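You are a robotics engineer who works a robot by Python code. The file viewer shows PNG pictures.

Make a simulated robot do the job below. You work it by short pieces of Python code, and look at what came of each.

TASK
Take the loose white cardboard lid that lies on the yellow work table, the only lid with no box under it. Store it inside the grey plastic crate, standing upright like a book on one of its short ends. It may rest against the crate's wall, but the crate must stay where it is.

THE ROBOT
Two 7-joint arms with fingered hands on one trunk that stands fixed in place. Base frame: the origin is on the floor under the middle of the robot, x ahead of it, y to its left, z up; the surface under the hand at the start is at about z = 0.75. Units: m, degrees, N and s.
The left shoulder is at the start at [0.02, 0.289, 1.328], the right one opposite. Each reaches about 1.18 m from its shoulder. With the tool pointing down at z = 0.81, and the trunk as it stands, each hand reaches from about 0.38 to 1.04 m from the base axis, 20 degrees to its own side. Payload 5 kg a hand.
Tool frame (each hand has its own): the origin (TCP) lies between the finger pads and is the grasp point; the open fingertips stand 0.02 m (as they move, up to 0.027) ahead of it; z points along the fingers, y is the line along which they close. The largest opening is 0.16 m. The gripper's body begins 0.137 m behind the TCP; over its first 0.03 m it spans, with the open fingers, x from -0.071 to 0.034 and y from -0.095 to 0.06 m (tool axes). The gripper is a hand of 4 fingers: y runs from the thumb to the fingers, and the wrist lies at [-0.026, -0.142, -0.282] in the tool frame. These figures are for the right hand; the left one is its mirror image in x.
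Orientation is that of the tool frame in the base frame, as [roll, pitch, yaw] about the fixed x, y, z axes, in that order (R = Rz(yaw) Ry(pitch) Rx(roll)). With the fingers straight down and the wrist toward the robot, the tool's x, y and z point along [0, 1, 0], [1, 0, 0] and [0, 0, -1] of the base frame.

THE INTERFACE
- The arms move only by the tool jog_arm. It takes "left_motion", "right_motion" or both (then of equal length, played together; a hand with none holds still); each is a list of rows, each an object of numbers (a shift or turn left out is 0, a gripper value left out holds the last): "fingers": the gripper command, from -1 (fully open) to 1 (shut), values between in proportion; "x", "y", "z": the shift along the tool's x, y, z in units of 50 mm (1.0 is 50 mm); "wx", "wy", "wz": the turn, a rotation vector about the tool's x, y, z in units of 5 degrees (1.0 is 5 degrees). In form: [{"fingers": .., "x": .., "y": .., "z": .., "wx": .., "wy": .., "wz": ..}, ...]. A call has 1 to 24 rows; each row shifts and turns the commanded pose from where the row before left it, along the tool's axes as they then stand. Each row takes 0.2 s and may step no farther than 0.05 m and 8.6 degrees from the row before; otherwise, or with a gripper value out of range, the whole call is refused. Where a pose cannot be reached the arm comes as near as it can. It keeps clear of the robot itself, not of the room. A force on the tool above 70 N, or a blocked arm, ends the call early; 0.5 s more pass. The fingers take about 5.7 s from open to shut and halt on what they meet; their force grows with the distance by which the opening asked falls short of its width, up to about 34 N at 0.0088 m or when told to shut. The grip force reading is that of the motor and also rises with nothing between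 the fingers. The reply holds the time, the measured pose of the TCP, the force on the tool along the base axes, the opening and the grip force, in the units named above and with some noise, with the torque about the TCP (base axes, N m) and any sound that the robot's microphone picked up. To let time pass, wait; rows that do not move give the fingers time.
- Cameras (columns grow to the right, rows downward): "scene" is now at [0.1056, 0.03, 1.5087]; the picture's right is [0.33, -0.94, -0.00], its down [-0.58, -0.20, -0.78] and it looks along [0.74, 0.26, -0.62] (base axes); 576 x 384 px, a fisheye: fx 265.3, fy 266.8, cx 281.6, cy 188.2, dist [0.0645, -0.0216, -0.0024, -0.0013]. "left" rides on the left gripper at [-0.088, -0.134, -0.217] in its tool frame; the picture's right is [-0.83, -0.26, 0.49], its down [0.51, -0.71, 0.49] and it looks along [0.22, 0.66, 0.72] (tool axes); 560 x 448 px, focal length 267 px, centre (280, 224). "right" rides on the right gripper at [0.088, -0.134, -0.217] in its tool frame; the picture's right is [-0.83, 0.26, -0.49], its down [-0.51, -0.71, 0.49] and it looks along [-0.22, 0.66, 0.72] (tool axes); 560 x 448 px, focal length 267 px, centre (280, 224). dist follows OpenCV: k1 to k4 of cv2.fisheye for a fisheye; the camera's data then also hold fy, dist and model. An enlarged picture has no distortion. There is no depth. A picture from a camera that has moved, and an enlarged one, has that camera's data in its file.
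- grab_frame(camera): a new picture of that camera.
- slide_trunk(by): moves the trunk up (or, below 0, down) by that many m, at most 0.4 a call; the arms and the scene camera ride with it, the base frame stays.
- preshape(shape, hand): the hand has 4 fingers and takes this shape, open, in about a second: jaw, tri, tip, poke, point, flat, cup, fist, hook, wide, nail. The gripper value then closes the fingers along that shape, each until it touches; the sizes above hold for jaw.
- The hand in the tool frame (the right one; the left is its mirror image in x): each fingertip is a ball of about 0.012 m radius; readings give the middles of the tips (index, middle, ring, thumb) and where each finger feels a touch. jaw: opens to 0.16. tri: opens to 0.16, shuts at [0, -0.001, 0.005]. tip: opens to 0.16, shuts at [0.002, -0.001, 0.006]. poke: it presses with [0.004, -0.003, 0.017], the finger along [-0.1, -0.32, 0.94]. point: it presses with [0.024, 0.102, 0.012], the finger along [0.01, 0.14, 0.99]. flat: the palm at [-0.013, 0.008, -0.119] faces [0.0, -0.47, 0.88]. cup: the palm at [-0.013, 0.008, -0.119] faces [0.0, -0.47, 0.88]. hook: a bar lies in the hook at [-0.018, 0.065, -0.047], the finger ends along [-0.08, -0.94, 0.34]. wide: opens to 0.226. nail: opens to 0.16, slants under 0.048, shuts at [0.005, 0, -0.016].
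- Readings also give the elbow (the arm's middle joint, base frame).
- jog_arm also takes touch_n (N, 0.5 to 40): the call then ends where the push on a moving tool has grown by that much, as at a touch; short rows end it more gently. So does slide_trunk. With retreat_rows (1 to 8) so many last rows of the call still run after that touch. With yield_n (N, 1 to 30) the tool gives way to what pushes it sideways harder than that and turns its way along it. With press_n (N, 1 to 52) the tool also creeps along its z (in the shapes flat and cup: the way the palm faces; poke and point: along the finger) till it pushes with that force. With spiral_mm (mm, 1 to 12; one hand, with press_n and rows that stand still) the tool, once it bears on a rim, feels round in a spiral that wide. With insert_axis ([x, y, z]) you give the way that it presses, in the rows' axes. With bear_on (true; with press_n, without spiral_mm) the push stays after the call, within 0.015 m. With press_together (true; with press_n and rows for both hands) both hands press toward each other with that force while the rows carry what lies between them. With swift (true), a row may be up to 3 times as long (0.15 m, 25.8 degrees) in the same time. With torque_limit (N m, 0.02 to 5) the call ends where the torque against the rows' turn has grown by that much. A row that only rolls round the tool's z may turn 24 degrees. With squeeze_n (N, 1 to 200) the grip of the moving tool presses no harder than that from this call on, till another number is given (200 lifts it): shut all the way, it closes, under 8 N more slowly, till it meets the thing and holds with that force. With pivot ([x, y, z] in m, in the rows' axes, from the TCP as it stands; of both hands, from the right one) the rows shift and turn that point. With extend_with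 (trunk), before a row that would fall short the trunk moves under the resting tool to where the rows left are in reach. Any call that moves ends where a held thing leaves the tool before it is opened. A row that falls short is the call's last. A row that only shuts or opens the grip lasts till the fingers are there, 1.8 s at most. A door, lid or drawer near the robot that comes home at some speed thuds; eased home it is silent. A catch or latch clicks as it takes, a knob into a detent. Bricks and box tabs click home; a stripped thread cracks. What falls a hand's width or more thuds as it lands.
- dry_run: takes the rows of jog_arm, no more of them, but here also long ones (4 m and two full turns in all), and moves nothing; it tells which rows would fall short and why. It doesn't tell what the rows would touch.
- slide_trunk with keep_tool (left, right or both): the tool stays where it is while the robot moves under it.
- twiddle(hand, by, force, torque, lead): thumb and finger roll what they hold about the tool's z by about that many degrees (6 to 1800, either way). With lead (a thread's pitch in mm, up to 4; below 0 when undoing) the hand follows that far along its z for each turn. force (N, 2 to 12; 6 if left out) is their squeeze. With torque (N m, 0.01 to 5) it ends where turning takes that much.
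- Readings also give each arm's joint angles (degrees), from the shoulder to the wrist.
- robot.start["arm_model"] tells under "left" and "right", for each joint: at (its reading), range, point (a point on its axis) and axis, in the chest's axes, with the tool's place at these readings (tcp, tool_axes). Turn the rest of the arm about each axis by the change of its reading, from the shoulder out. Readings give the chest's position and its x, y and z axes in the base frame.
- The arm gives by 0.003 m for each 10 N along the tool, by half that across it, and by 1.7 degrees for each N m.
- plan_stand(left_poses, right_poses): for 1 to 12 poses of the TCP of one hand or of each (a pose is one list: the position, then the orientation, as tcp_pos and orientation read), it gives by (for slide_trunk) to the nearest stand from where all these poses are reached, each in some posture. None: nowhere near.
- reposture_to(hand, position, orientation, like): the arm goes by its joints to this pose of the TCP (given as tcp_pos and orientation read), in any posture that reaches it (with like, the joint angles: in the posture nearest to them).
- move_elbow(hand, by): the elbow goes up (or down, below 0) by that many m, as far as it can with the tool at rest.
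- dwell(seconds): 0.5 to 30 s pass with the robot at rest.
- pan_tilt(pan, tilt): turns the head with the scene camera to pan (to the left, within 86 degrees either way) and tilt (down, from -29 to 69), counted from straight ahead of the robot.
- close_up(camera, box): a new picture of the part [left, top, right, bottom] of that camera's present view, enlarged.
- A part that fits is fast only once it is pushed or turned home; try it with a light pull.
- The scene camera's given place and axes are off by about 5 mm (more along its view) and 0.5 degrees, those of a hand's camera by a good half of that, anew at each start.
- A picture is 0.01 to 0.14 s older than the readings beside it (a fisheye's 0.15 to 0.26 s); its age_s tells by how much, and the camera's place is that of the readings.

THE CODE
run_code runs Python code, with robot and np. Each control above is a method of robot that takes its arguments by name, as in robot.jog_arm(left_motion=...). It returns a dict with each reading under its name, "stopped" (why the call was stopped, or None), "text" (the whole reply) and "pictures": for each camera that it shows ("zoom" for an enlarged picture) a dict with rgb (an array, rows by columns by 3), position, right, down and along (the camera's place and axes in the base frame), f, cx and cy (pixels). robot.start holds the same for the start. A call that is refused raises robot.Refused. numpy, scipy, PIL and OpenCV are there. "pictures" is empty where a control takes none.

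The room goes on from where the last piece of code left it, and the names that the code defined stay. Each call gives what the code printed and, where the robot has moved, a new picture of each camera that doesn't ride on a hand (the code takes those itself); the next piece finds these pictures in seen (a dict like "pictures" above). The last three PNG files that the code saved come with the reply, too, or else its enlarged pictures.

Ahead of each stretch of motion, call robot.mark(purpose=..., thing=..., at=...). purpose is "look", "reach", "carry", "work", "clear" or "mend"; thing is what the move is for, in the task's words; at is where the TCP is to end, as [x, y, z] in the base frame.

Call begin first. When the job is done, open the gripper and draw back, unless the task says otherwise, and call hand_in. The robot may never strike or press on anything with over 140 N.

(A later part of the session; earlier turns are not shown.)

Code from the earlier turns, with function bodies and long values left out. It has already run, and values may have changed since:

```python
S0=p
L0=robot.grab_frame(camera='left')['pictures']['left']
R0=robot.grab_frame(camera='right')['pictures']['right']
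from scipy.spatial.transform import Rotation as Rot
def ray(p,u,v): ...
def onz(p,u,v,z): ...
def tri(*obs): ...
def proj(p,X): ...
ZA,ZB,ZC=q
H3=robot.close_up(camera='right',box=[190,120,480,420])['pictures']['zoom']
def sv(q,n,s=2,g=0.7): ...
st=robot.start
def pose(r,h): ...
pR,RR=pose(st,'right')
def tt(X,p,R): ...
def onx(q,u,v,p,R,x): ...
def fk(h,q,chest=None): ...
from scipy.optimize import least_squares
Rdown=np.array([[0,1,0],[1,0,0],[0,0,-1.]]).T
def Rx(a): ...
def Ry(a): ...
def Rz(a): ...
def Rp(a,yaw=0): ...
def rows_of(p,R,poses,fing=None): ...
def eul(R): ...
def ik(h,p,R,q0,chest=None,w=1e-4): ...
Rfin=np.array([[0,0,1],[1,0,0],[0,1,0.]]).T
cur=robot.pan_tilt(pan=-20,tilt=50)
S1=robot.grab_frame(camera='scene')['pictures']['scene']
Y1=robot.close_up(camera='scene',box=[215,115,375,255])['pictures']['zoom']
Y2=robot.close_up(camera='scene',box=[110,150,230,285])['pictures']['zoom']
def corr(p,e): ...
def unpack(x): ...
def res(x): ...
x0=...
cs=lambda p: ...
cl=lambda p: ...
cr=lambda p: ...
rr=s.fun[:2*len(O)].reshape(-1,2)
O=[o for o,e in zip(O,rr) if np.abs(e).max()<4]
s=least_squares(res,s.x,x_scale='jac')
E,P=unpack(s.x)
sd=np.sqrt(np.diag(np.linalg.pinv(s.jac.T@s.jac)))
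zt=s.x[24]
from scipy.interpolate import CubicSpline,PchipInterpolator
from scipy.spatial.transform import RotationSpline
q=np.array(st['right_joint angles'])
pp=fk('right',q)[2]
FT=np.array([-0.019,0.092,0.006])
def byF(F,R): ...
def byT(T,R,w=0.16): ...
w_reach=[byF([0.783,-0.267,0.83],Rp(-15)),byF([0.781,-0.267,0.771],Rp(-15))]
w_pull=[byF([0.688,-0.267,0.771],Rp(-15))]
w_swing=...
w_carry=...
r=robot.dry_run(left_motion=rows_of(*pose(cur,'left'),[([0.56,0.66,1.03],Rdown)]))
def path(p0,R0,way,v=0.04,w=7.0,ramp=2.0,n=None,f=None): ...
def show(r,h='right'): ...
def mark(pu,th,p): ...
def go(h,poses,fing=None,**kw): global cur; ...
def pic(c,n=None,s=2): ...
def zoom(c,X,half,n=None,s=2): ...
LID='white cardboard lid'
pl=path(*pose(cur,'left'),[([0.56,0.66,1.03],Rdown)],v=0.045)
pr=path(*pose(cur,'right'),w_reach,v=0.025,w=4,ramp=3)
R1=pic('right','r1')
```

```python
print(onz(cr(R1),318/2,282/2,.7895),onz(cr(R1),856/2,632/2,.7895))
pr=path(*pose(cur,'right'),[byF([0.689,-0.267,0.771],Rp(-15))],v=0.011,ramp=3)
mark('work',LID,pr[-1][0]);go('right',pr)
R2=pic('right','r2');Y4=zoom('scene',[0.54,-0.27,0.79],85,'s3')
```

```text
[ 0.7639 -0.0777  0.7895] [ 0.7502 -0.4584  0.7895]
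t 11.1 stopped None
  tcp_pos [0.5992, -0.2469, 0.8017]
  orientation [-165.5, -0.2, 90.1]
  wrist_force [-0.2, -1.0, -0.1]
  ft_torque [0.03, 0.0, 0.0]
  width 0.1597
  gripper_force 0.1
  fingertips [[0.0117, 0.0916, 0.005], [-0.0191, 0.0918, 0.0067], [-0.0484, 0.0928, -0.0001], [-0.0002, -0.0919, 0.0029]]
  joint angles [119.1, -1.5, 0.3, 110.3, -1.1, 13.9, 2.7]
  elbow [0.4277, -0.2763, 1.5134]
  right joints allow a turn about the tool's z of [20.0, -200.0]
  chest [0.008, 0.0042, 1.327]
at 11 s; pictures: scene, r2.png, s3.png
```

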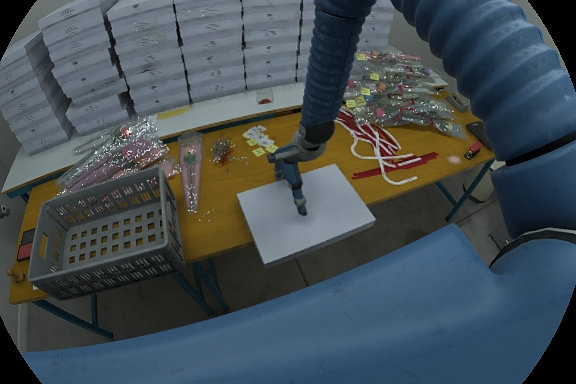

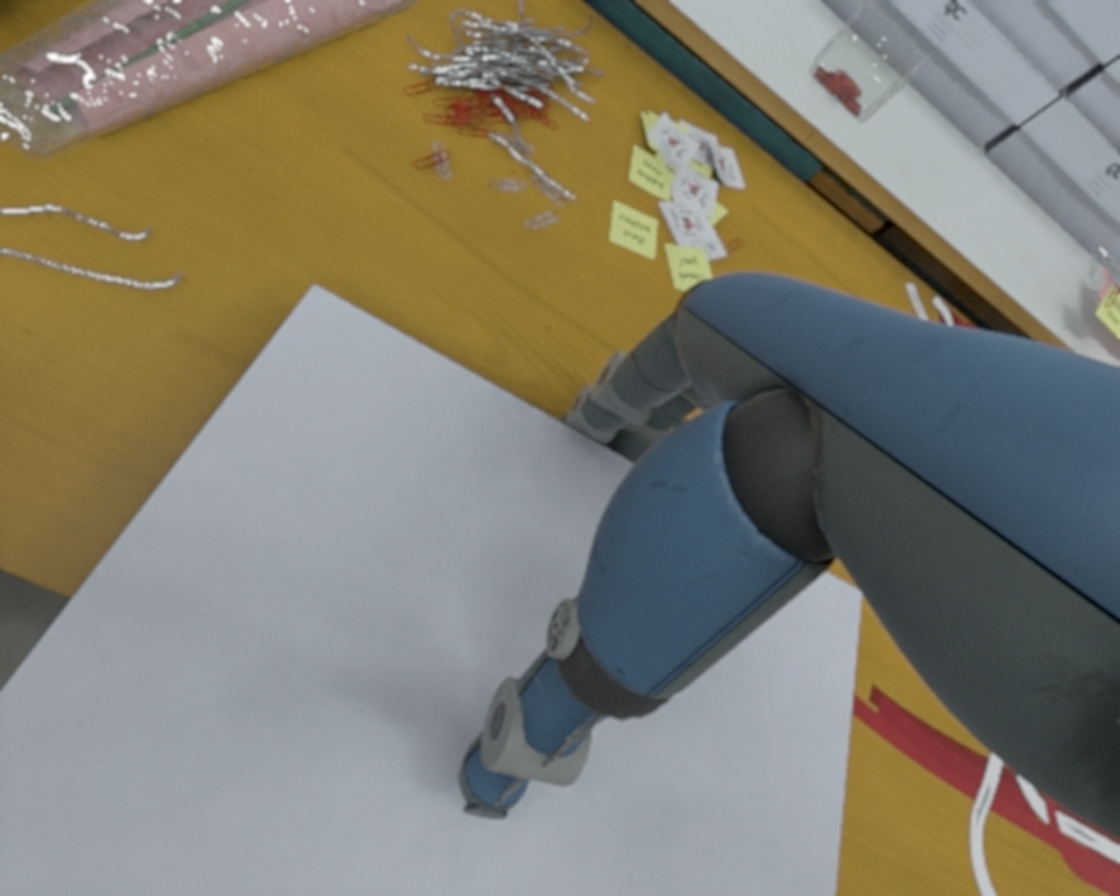

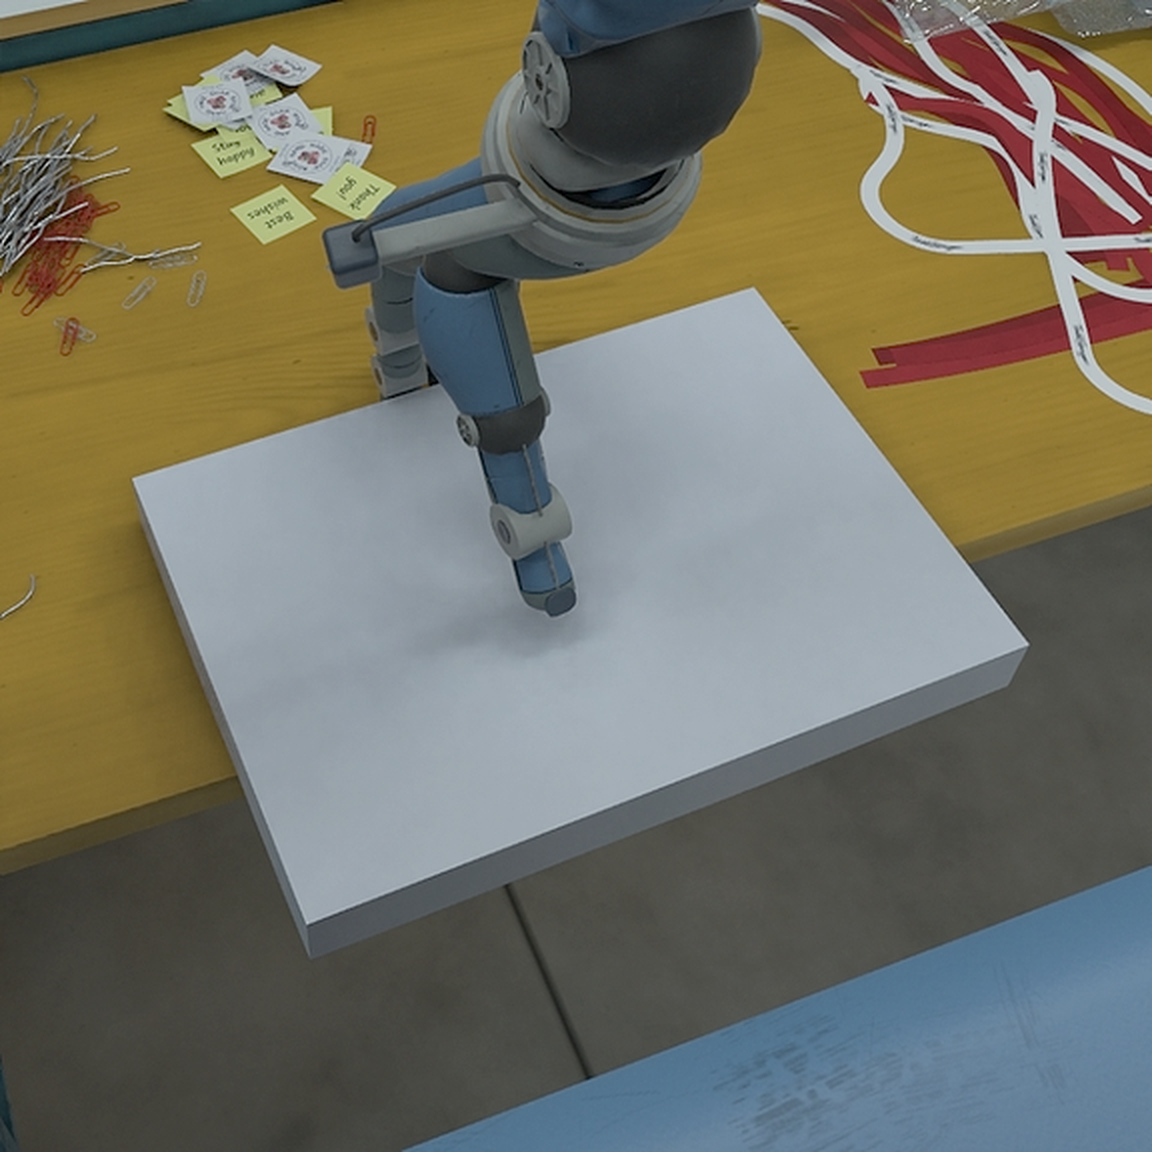

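```python
C=[onz(cs(Y4),u/2,v/2,.789) for u,v in ((132,479),(754,287),(1029,645),(307,924))]
print(np.array(C),onz(cr(R2),315/2,284/2,.789),onz(cr(R2),861/2,596/2,.789))
cen=np.mean(C,0);d=C[0]-C[1]+C[3]-C[2];yaw=np.degrees(np.arctan2(-d[0],d[1]));print(cen,yaw)
LL,LW,LH=.381,.27,.0378
def boxd(X,c,R,half):
    q=np.abs(R.T@(X-c))-half;return np.linalg.norm(np.maximum(q,0))+min(q.max(),0)
def lidd(X,c,R):  # c centre of top face; R: x depth, y length, z top normal
    return min(boxd(X,c-R[:,2]*.001,R,[LW/2,LL/2,.001]),*[boxd(X,c+R@[a*LW/2,0,-LH/2],R,[.001,LL/2,LH/2]) for a in(-1,1)],*[boxd(X,c+R@[0,a*LL/2,-LH/2],R,[LW/2,.001,LH/2]) for a in(-1,1)])
def hand_pts(w):
    k=w/.16;mix=lambda a,b:np.array(a)*k+np.array(b)*(1-k)
    T=[(mix([0,-.093,.005],[0,-.014,.007]),.015),(mix([0,-.086,-.032],[0,-.04,-.02]),.016),(mix([.01,-.07,-.084],[.01,-.055,-.075]),.02),(np.array([0,-.021,-.134]),.028)]
    F=[(mix([x,.092,.006],[x,.012,.006]),.012) for x in(.011,-.019,-.048)]+[(mix([0,.08,-.05],[0,.03,-.05]),.014),(np.array([0,.05,-.105]),.02)]
    return T,F
Rl=Rz(yaw)
G=cen+Rl@[-LW/2+0.052,0.0695,-0.003];print('grip',G)
w_swing=[byF([0.695,-0.267,0.815],Rp(-13)),byT([0.48,-0.245,0.835],Rp(10)),byT([0.43,-0.235,0.826],Rp(35)),byT([0.368,-0.215,0.81],Rp(55),.15),byT([0.362,-0.205,0.76],Rp(70,1),.135),byT([0.38,-0.2,0.716],Rp(85,yaw),.12),(G,Rp(95,yaw))]
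ws=[.16,.16,.16,.16,.15,.135,.12,.11]
pr,wf=path(*pose(cur,'right'),w_swing,v=0.022,w=6.5,ramp=2,f=ws)
print(len(pr))
for (p,R),w in zip(pr,wf):
    T,F=hand_pts(w);T2,_=hand_pts(min(.16,w+.02))
    print(p,round(w,3),'thumb %.3f fing %.3f table %.3f'%(min(lidd(p+R@a,cen,Rl)-r for a,r in T+T2),min(lidd(p+R@a,cen,Rl)-r for a,r in F),min(boxd(p+R@a,np.array([.7985,0,.735]),np.eye(3),[.3,2,.016])-r for a,r in T)),'wrist',p+R@[-.026,-.142,-.282])
print(robot.dry_run(right_motion=rows_of(*pose(cur,'right'),pr[-24:]))['text'])
```

```text
[[ 0.6685 -0.0756  0.789 ]
 [ 0.6848 -0.4572  0.789 ]
 [ 0.4138 -0.4682  0.789 ]
 [ 0.3983 -0.0873  0.789 ]] [ 0.6699 -0.0779  0.789 ] [ 0.6819 -0.4621  0.789 ]
[ 0.5413 -0.2721  0.789 ] 2.388572244414074
grip [ 0.4555 -0.2061  0.786 ]
25
[ 0.6007 -0.2471  0.8068] 0.16 thumb 0.021 fing -0.002 table 0.059 wrist [ 0.5332 -0.2742  1.1151]
[ 0.6043 -0.2476  0.8223] 0.16 thumb 0.036 fing 0.002 table 0.074 wrist [ 0.5358 -0.2743  1.1304]
[ 0.6066 -0.248   0.8426] 0.16 thumb 0.054 fing 0.020 table 0.092 wrist [ 0.529  -0.2739  1.1487]
[ 0.5984 -0.2474  0.8477] 0.16 thumb 0.049 fing 0.032 table 0.087 wrist [ 0.4879 -0.2731  1.1435]
[ 0.588  -0.2465  0.8499] 0.16 thumb 0.041 fing 0.043 table 0.079 wrist [ 0.4459 -0.2723  1.1319]
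[ 0.5772 -0.2456  0.8522] 0.16 thumb 0.033 fing 0.055 table 0.072 wrist [ 0.4053 -0.2715  1.117 ]
[ 0.5667 -0.2445  0.856 ] 0.16 thumb 0.027 fing 0.069 table 0.068 wrist [ 0.3668 -0.2706  1.1004]
[ 0.5535 -0.2429  0.8629] 0.16 thumb 0.024 fing 0.086 table 0.068 wrist [ 0.3282 -0.269   1.0841]
[ 0.537  -0.2404  0.8717] 0.16 thumb 0.024 fing 0.104 table 0.073 wrist [ 0.289  -0.2666  1.067 ]
[ 0.5177 -0.2373  0.8795] 0.16 thumb 0.023 fing 0.121 table 0.080 wrist [ 0.2502 -0.2634  1.0471]
[ 0.4971 -0.2337  0.8821] 0.159 thumb 0.018 fing 0.131 table 0.087 wrist [ 0.2142 -0.2595  1.0223]
[ 0.4763 -0.2295  0.8828] 0.157 thumb 0.014 fing 0.137 table 0.095 wrist [ 0.1831 -0.2551  1.0001]
[ 0.4556 -0.225   0.8833] 0.155 thumb 0.011 fing 0.142 table 0.106 wrist [ 0.1548 -0.2503  0.9794]
[ 0.435  -0.2201  0.8837] 0.153 thumb 0.017 fing 0.146 table 0.117 wrist [ 0.1278 -0.2455  0.9569]
[ 0.4149 -0.2147  0.8837] 0.15 thumb 0.024 fing 0.151 table 0.126 wrist [ 0.1022 -0.2407  0.927 ]
[ 0.4    -0.2101  0.8706] 0.144 thumb 0.025 fing 0.140 table 0.127 wrist [ 0.0847 -0.2377  0.8838]
[ 0.3908 -0.2068  0.8519] 0.139 thumb 0.026 fing 0.123 table 0.124 wrist [ 0.0756 -0.2362  0.8389]
[ 0.3862 -0.204   0.8321] 0.134 thumb 0.022 fing 0.104 table 0.118 wrist [ 0.0742 -0.2362  0.7872]
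[ 0.3845 -0.2018  0.8111] 0.128 thumb 0.019 fing 0.083 table 0.111 wrist [ 0.0789 -0.2367  0.7355]
[ 0.3835 -0.2     0.7916] 0.122 thumb 0.026 fing 0.063 table 0.104 wrist [ 0.0877 -0.2376  0.6845]
[ 0.3922 -0.2004  0.7874] 0.117 thumb 0.021 fing 0.057 table 0.087 wrist [ 0.1094 -0.2391  0.65  ]
[ 0.4133 -0.2019  0.7865] 0.114 thumb 0.024 fing 0.055 table 0.063 wrist [ 0.1369 -0.24    0.6365]
[ 0.4345 -0.2038  0.7861] 0.112 thumb 0.023 fing 0.049 table 0.039 wrist [ 0.1625 -0.2413  0.628 ]
[ 0.4503 -0.2055  0.786 ] 0.11 thumb 0.026 fing 0.044 table 0.022 wrist [ 0.1818 -0.2427  0.622 ]
[ 0.4555 -0.2061  0.786 ] 0.11 thumb 0.023 fing 0.043 table 0.016 wrist [ 0.1883 -0.2433  0.62  ]
every row is in reach
right fingertips at the last pose, as now bent (base frame): [[0.452, -0.196, 0.877], [0.454, -0.226, 0.878], [0.449, -0.255, 0.878], [0.466, -0.207, 0.693]]
at 11 s; pictures: scene
```

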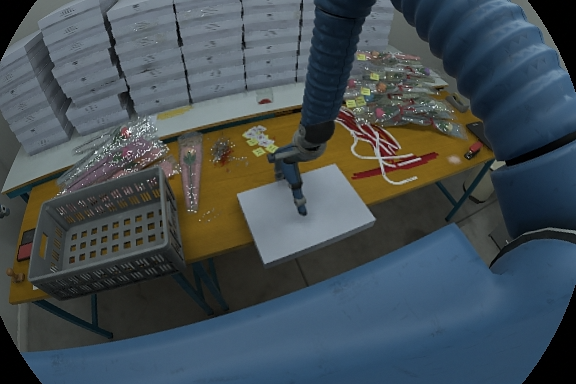

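```python
w_swing=[byF([0.698,-0.267,0.805],Rp(-13)),byT([0.485,-0.245,0.84],Rp(10)),byT([0.43,-0.235,0.835],Rp(35)),byT([0.366,-0.22,0.816],Rp(55),.15),byT([0.358,-0.212,0.76],Rp(70,1),.135),byT([0.378,-0.209,0.716],Rp(86,yaw),.12)]
ws=[.16,.16,.16,.16,.15,.135,.12]
pr,wf=path(*pose(cur,'right'),w_swing,v=0.022,w=6,ramp=2,f=ws)
print(len(pr),[round(min(lidd(p+R@a,cen,Rl)-r for a,r in hand_pts(w)[0]+hand_pts(min(.16,w+.02))[0]),3) for (p,R),w in zip(pr,wf)])
gv=lambda w:np.clip(1-np.array(w)/0.08,-1,1)
t=robot.dry_run(right_motion=rows_of(*pose(cur,'right'),pr))['text'];print(t)
if t.startswith('every row'):
    mark('reach',LID,G);go('right',pr,gv(wf))
    R3=pic('right','r3');Y5=zoom('scene',[0.45,-0.25,0.79],95,'s4')
```

```text
22 [np.float64(0.021), np.float64(0.035), np.float64(0.047), np.float64(0.045), np.float64(0.04), np.float64(0.036), np.float64(0.033), np.float64(0.032), np.float64(0.033), np.float64(0.033), np.float64(0.028), np.float64(0.022), np.float64(0.018), np.float64(0.021), np.float64(0.028), np.float64(0.029), np.float64(0.03), np.float64(0.029), np.float64(0.022), np.float64(0.021), np.float64(0.025), np.float64(0.027)]
every row is in reach
right fingertips at the last pose, as now bent (base frame): [[0.391, -0.198, 0.88], [0.393, -0.228, 0.88], [0.389, -0.257, 0.882], [0.376, -0.21, 0.696]]
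t 20.4 stopped None
  tcp_pos [0.3809, -0.2099, 0.7887]
  orientation [94.2, 0.3, 92.2]
  wrist_force [-0.2, 0.1, 0.3]
  ft_torque [-0.02, 0.02, 0.0]
  width 0.1177
  gripper_force 0.0
  fingertips [[0.01, 0.0715, 0.0067], [-0.0189, 0.0724, 0.0062], [-0.0485, 0.0732, -0.0002], [0.0003, -0.073, 0.0047]]
  joint angles [11.8, 38.5, 81.2, 88.6, -108.4, 110.3, -54.1]
  elbow [0.092, -0.543, 0.9628]
  right joints allow a turn about the tool's z of [20.0, -110.0]
  chest [0.0053, 0.0031, 1.3268]
at 20 s; pictures: scene, r3.png, s4.png
```

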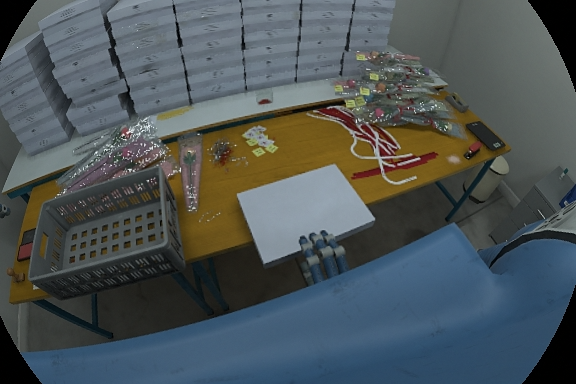

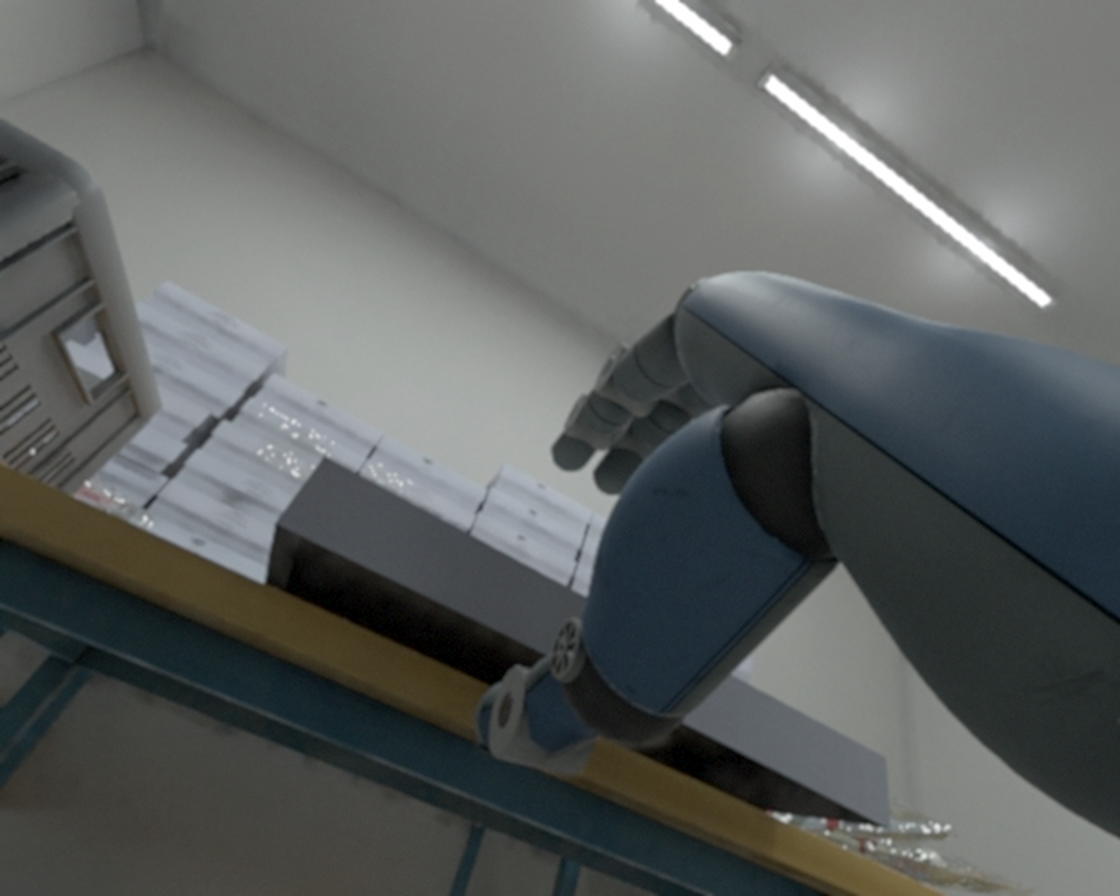

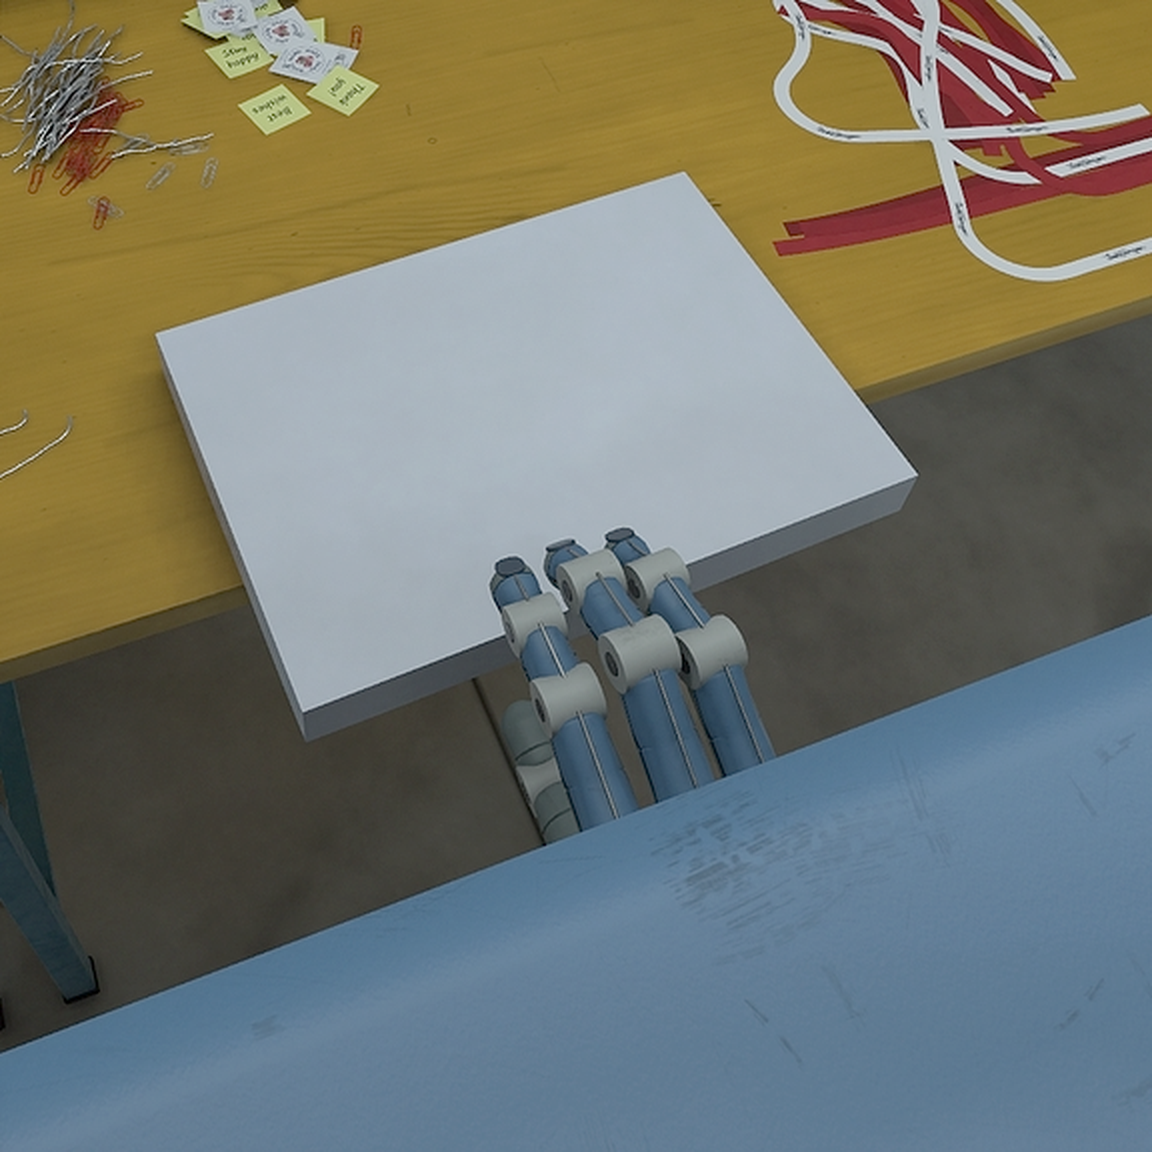

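```python
print('NLt',tri((cs(Y5),301/2,712/2),(cr(R3),324/2,458/2)),'NLb',tri((cs(Y5),306/2,742/2),(cr(R3),276/2,523/2)))
print('NRt',tri((cs(Y5),917/2,475/2),(cr(R3),885/2,757/2)),'NRb',tri((cs(Y5),900/2,510/2),(cr(R3),889/2,826/2)))
print('edge',tri((cs(Y5),243/2,586/2),(cr(R3),266/2,584/2)))
p,R=pose(cur,'right')
print('MCP',onx(cr(R3),567/2,650/2,p,R,.028),'IP',onx(cr(R3),505/2,710/2,p,R,.0175))
print('MCP0',onx(cr(H3),394/2,577/2,pR,RR,.028),'IP0',onx(cr(H3),303/2,717/2,pR,RR,.0175))
for a in (95,100,105):
    print(a,robot.dry_run(right_motion=rows_of(p,R,path(p,R,[(G,Rp(a,yaw))],v=.015,w=3)))['text'])
```

```text
NLt (array([ 0.3987, -0.0873,  0.7869]), [0.0008, 0.0008]) NLb (array([ 0.3981, -0.0877,  0.7492]), [0.0004, 0.0004])
NRt (array([ 0.4137, -0.4694,  0.7868]), [0.0, 0.0]) NRb (array([ 0.4134, -0.4691,  0.7492]), [0.0005, 0.0005])
edge (array([ 0.501 , -0.0832,  0.7479]), [0.0016, 0.0016])
MCP [ 0.028  -0.0818 -0.0952] IP [ 0.0175 -0.0849 -0.0368]
MCP0 [ 0.028  -0.0695 -0.0833] IP0 [ 0.0175 -0.0848 -0.0307]
95 every row is in reach
right fingertips at the last pose, as now bent (base frame): [[0.455, -0.196, 0.858], [0.455, -0.225, 0.858], [0.45, -0.254, 0.859], [0.465, -0.205, 0.714]]
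100 every row is in reach
right fingertips at the last pose, as now bent (base frame): [[0.449, -0.196, 0.858], [0.449, -0.225, 0.858], [0.444, -0.254, 0.858], [0.471, -0.205, 0.715]]
105 every row is in reach
right fingertips at the last pose, as now bent (base frame): [[0.443, -0.197, 0.858], [0.443, -0.226, 0.857], [0.438, -0.255, 0.857], [0.477, -0.205, 0.717]]
at 20 s; pictures: scene
```

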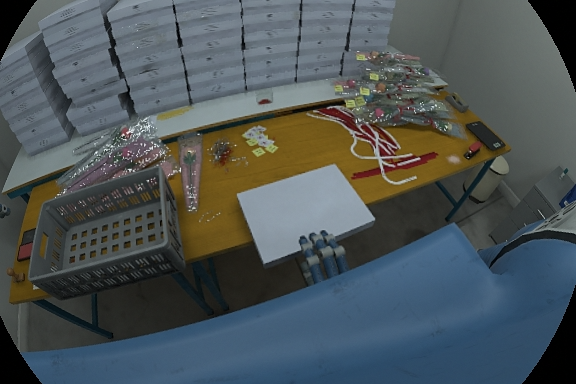

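```python
G=np.array([0.456,-0.2065,0.787])
pr=path(*pose(cur,'right'),[(G,Rp(94,yaw))],v=.014,w=3,ramp=2)
n=len(pr);wf=np.interp(np.arange(n),[0,n*0.45,n-1],[.118,.112,.09])
mark('reach',LID,G);go('right',pr,gv(wf))
if not cur['stopped'] and np.linalg.norm(pose(cur,'right')[0]-G)<0.006:
    go('right',[(G,Rp(94,yaw))]*4,1.0,squeeze_n=25)
R4=pic('right','r4');Y6=zoom('scene',[0.5,-0.25,0.79],95,'s5')
```

```text
t 22.4 stopped None
  tcp_pos [0.4538, -0.2064, 0.7871]
  orientation [85.8, -0.2, 92.5]
  wrist_force [0.6, -0.2, 0.0]
  ft_torque [0.0, 0.01, -0.05]
  width 0.09
  gripper_force 0.1
  fingertips [[0.0099, 0.0561, 0.0057], [-0.0192, 0.0583, 0.0066], [-0.0489, 0.0583, -0.0002], [-0.0001, -0.058, 0.0053]]
  joint angles [10.6, 32.6, 94.0, 75.7, -113.8, 107.1, -44.3]
  elbow [0.0929, -0.5021, 0.9396]
  right joints allow a turn about the tool's z of [50.0, -110.0]
  chest [0.0047, 0.0023, 1.3264]
t 23.8 stopped None
  tcp_pos [0.456, -0.206, 0.7862]
  orientation [86.5, 0.3, 92.5]
  wrist_force [-0.1, -0.5, -0.1]
  ft_torque [-0.02, 0.02, -0.01]
  width 0.0559
  gripper_force 0.1
  fingertips [[0.0112, 0.0374, 0.006], [-0.019, 0.0381, 0.0062], [-0.0483, 0.039, -0.0003], [-0.0001, -0.0445, 0.0052]]
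  joint angles [10.8, 32.9, 93.9, 76.2, -113.5, 106.5, -44.9]
  elbow [0.096, -0.5047, 0.9398]
  left_mean force [0.14, 0.33, -0.12]
  right_mean force [0.15, 0.32, 0.04]
  right joints allow a turn about the tool's z of [50.0, -110.0]
  chest [0.0045, 0.0023, 1.3264]
at 25 s; pictures: scene, r4.png, s5.png
```

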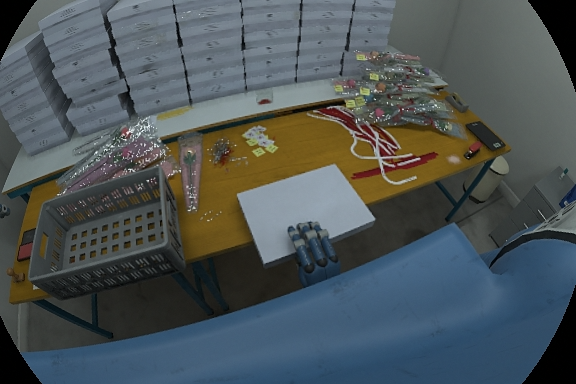

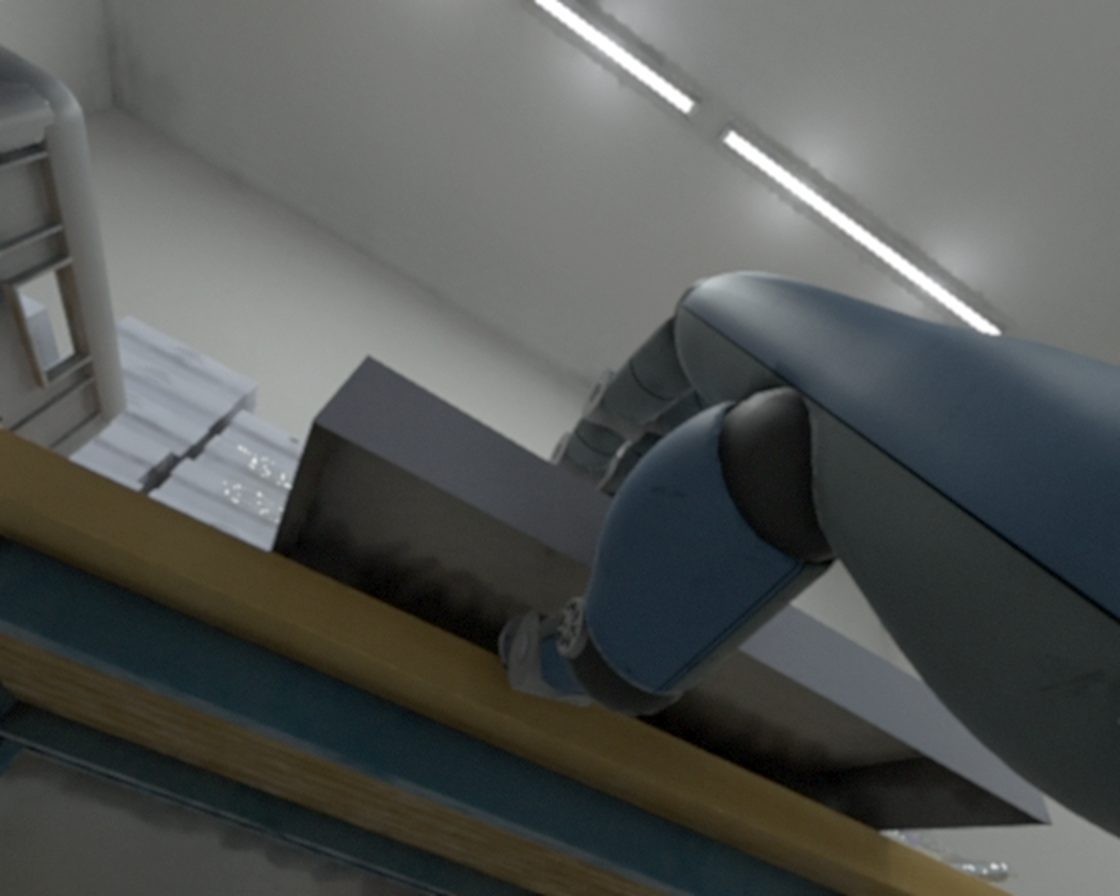

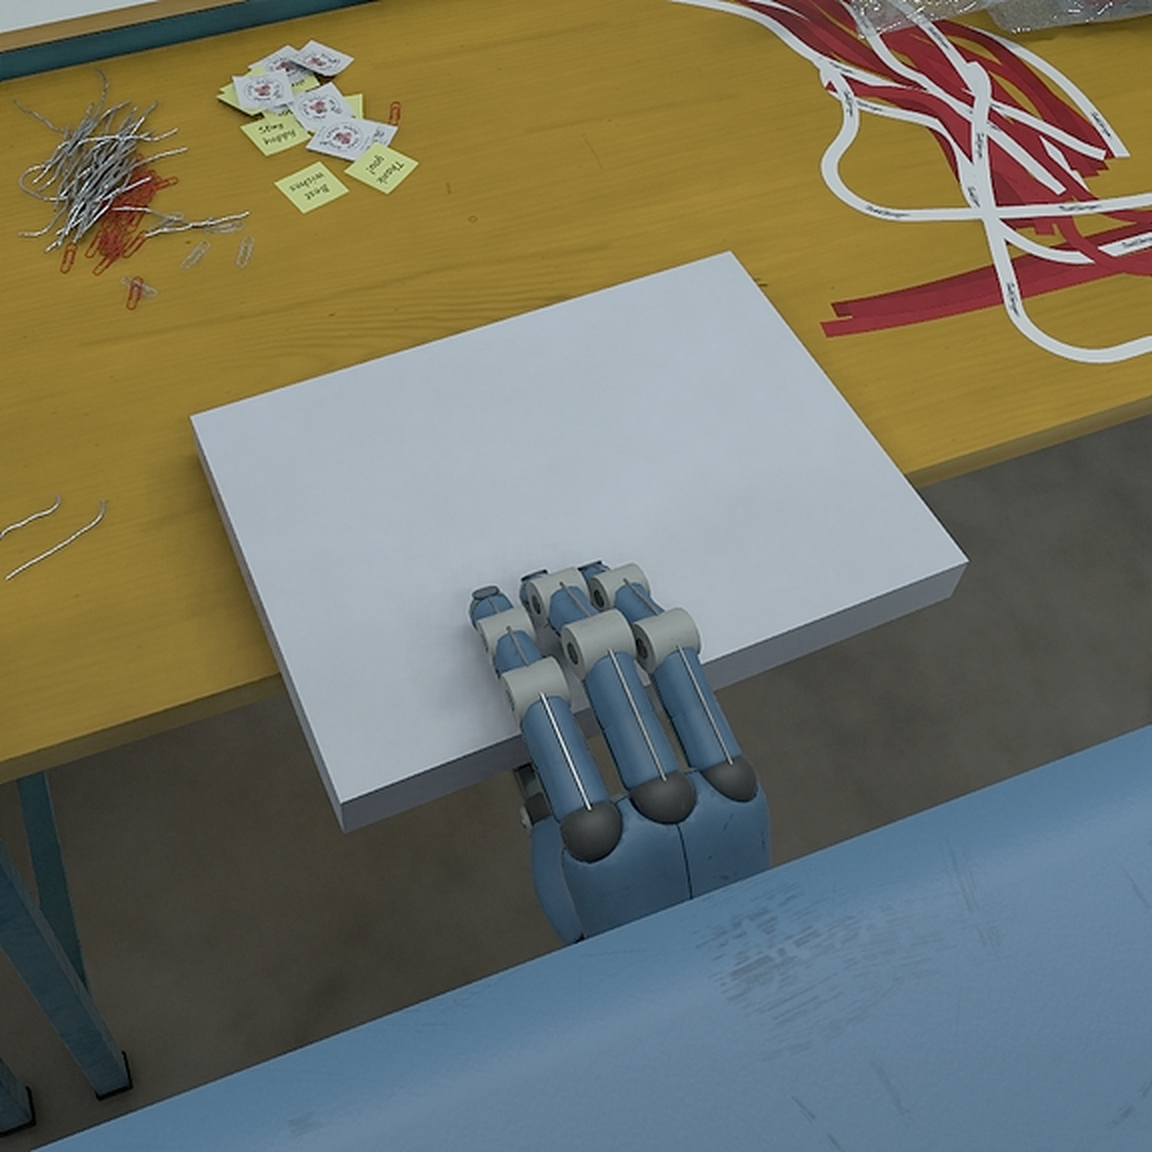

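```python
cur=robot.jog_arm(right_motion=[{'fingers':1.0}]*3,squeeze_n=25);show(cur)
R4=pic('right','r4');Y6=zoom('scene',[0.5,-0.25,0.79],95,'s5')
```

```text
t 26.1 stopped None
  tcp_pos [0.4588, -0.2061, 0.7903]
  orientation [83.8, 0.8, 92.4]
  wrist_force [1.5, -0.5, 6.1]
  ft_torque [-0.24, -1.44, 0.0]
  width 0.009
  gripper_force 25.1
  fingertips [[0.0108, 0.0131, 0.007], [-0.0188, 0.0143, 0.0052], [-0.0484, 0.014, -0.0003], [0.0007, -0.0098, 0.0007]]
  joint angles [11.3, 32.0, 94.1, 73.8, -115.0, 108.2, -44.3]
  elbow [0.1004, -0.4972, 0.9362]
  left_mean force [-0.21, -0.16, 0.2]
  right_mean force [1.0, -0.25, 3.63]
  right_touch [[0.011, 0.0041, 0.0055], [-0.0186, 0.004, 0.0045], [-0.0486, 0.0037, -0.0011], [0.0017, -0.0265, -0.0578]]
  right joints allow a turn about the tool's z of [230.0, -110.0]
  chest [0.0043, 0.0025, 1.3264]
at 26 s; pictures: scene, r4.png, s5.png
```

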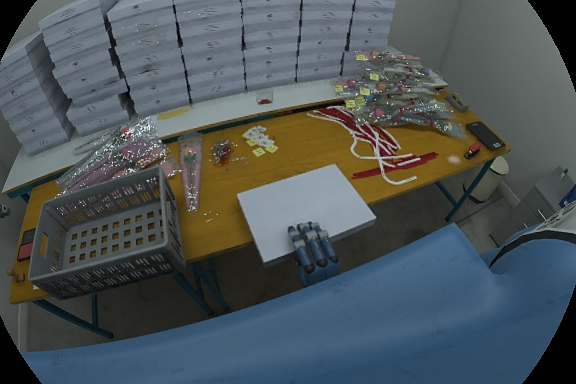

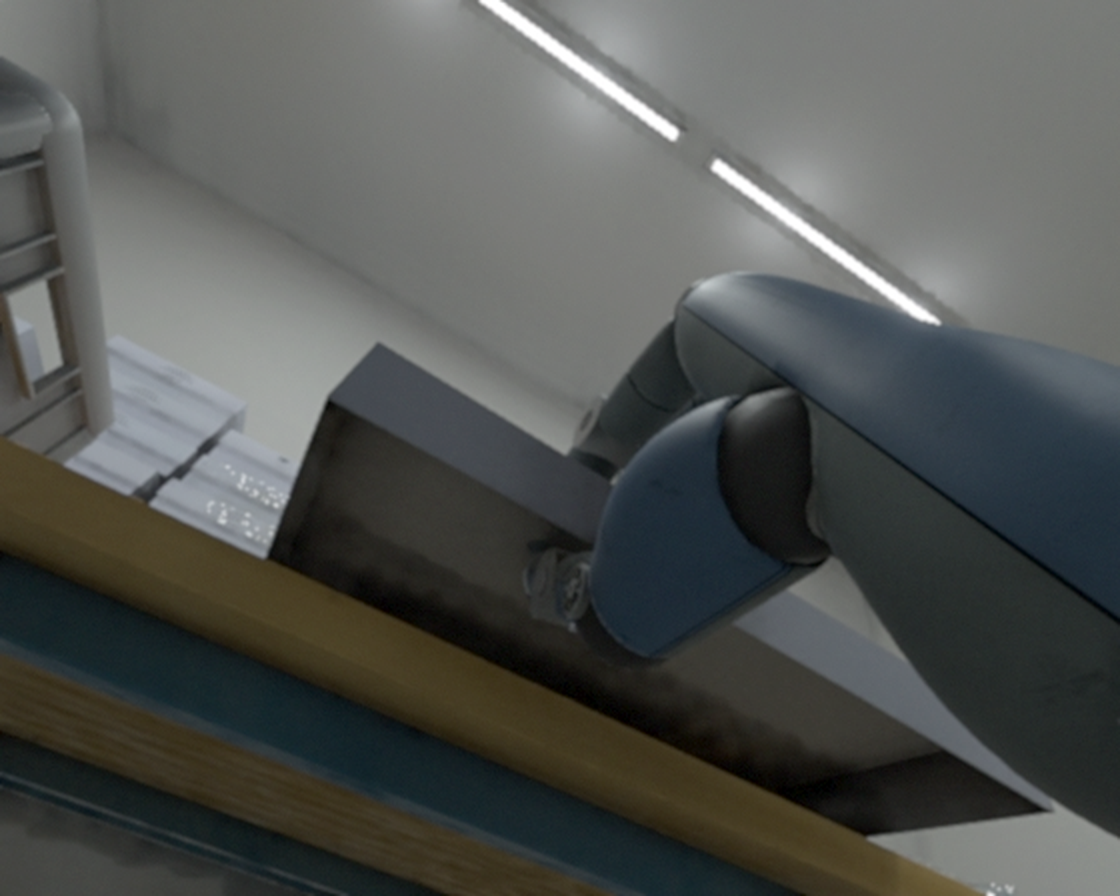

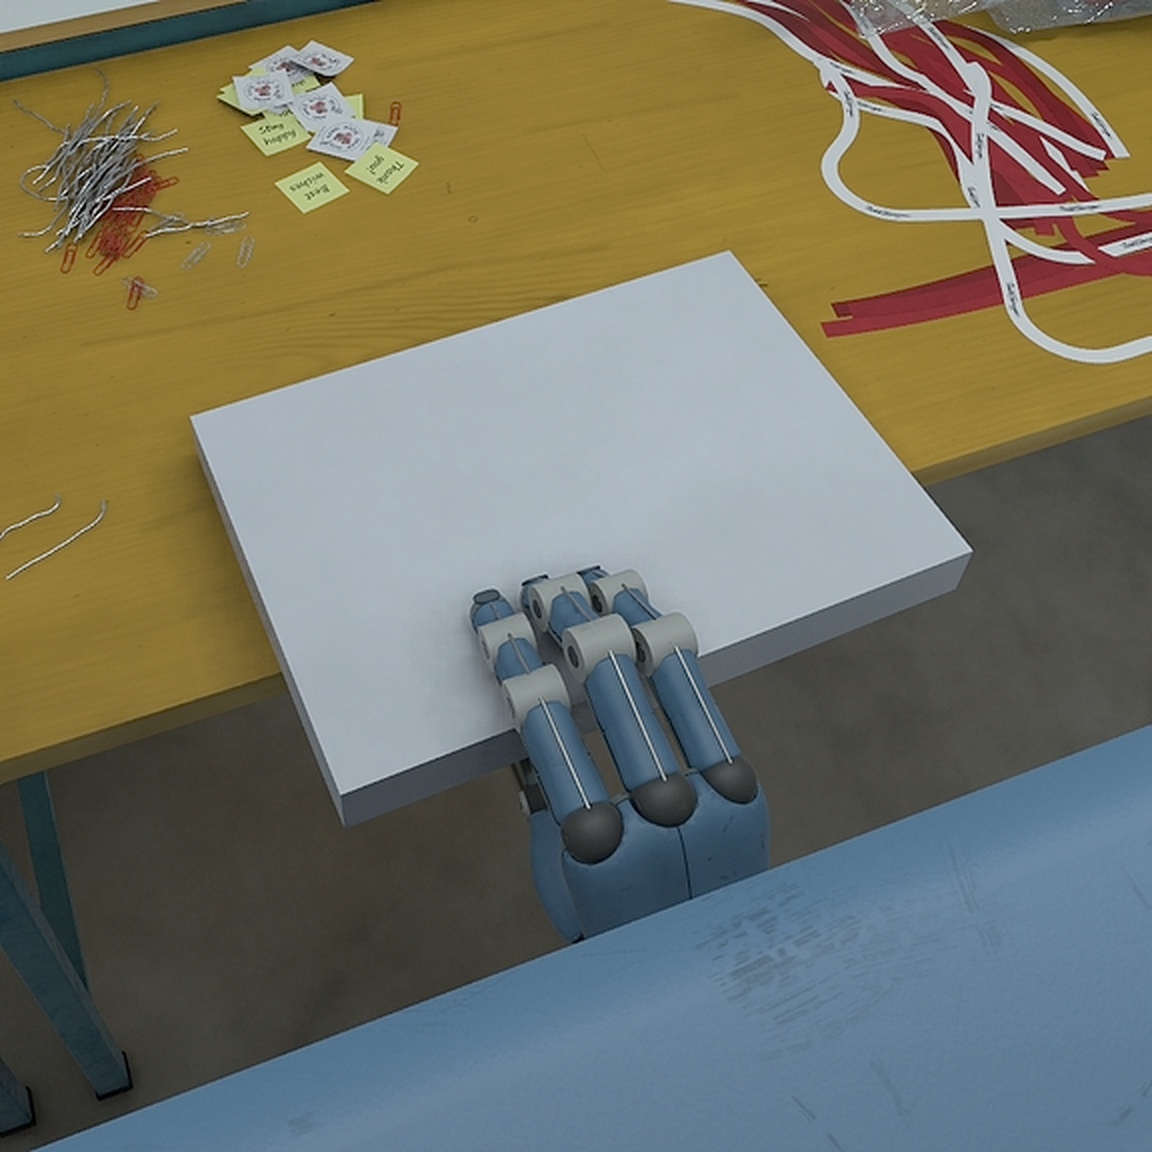

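```python
pr=path(*pose(cur,'right'),[([0.462,-0.206,0.815],Rp(102,yaw)),([0.475,-0.203,0.875],Rp(106,yaw))],v=.014,w=2.5,ramp=2)
t=robot.dry_run(right_motion=rows_of(*pose(cur,'right'),pr))['text'];print(t,len(pr))
if t.startswith('every row'):
    mark('carry',LID,pr[-1][0]);go('right',pr)
    R5=pic('right','r5');Y7=zoom('scene',[0.53,-0.27,0.87],100,'s6')
```

```text
every row is in reach
right fingertips at the last pose, as now bent (base frame): [[0.48, -0.193, 0.885], [0.479, -0.223, 0.885], [0.475, -0.252, 0.884], [0.48, -0.203, 0.861]] 9
t 28.8 stopped None
  tcp_pos [0.4766, -0.2057, 0.8707]
  orientation [76.4, -0.9, 92.2]
  wrist_force [0.0, 0.6, -0.6]
  ft_torque [0.03, 0.06, -0.01]
  width 0.0078
  gripper_force 24.4
  fingertips [[0.0109, 0.0105, 0.006], [-0.0186, 0.0097, 0.0038], [-0.0479, 0.0085, -0.0009], [0.0016, -0.0112, 0.0018]]
  joint angles [11.9, 34.4, 99.6, 81.7, -120.5, 106.6, -46.8]
  elbow [0.1062, -0.5152, 0.9521]
  right_touch [[0.012, 0.0022, 0.0048], [-0.0181, -0.0011, 0.0022], [-0.0468, -0.0011, -0.0028], [0.0003, -0.0008, 0.0034]]
  right joints allow a turn about the tool's z of [230.0, -110.0]
  chest [0.0059, 0.0032, 1.3273]
at 29 s; pictures: scene, r5.png, s6.png
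```

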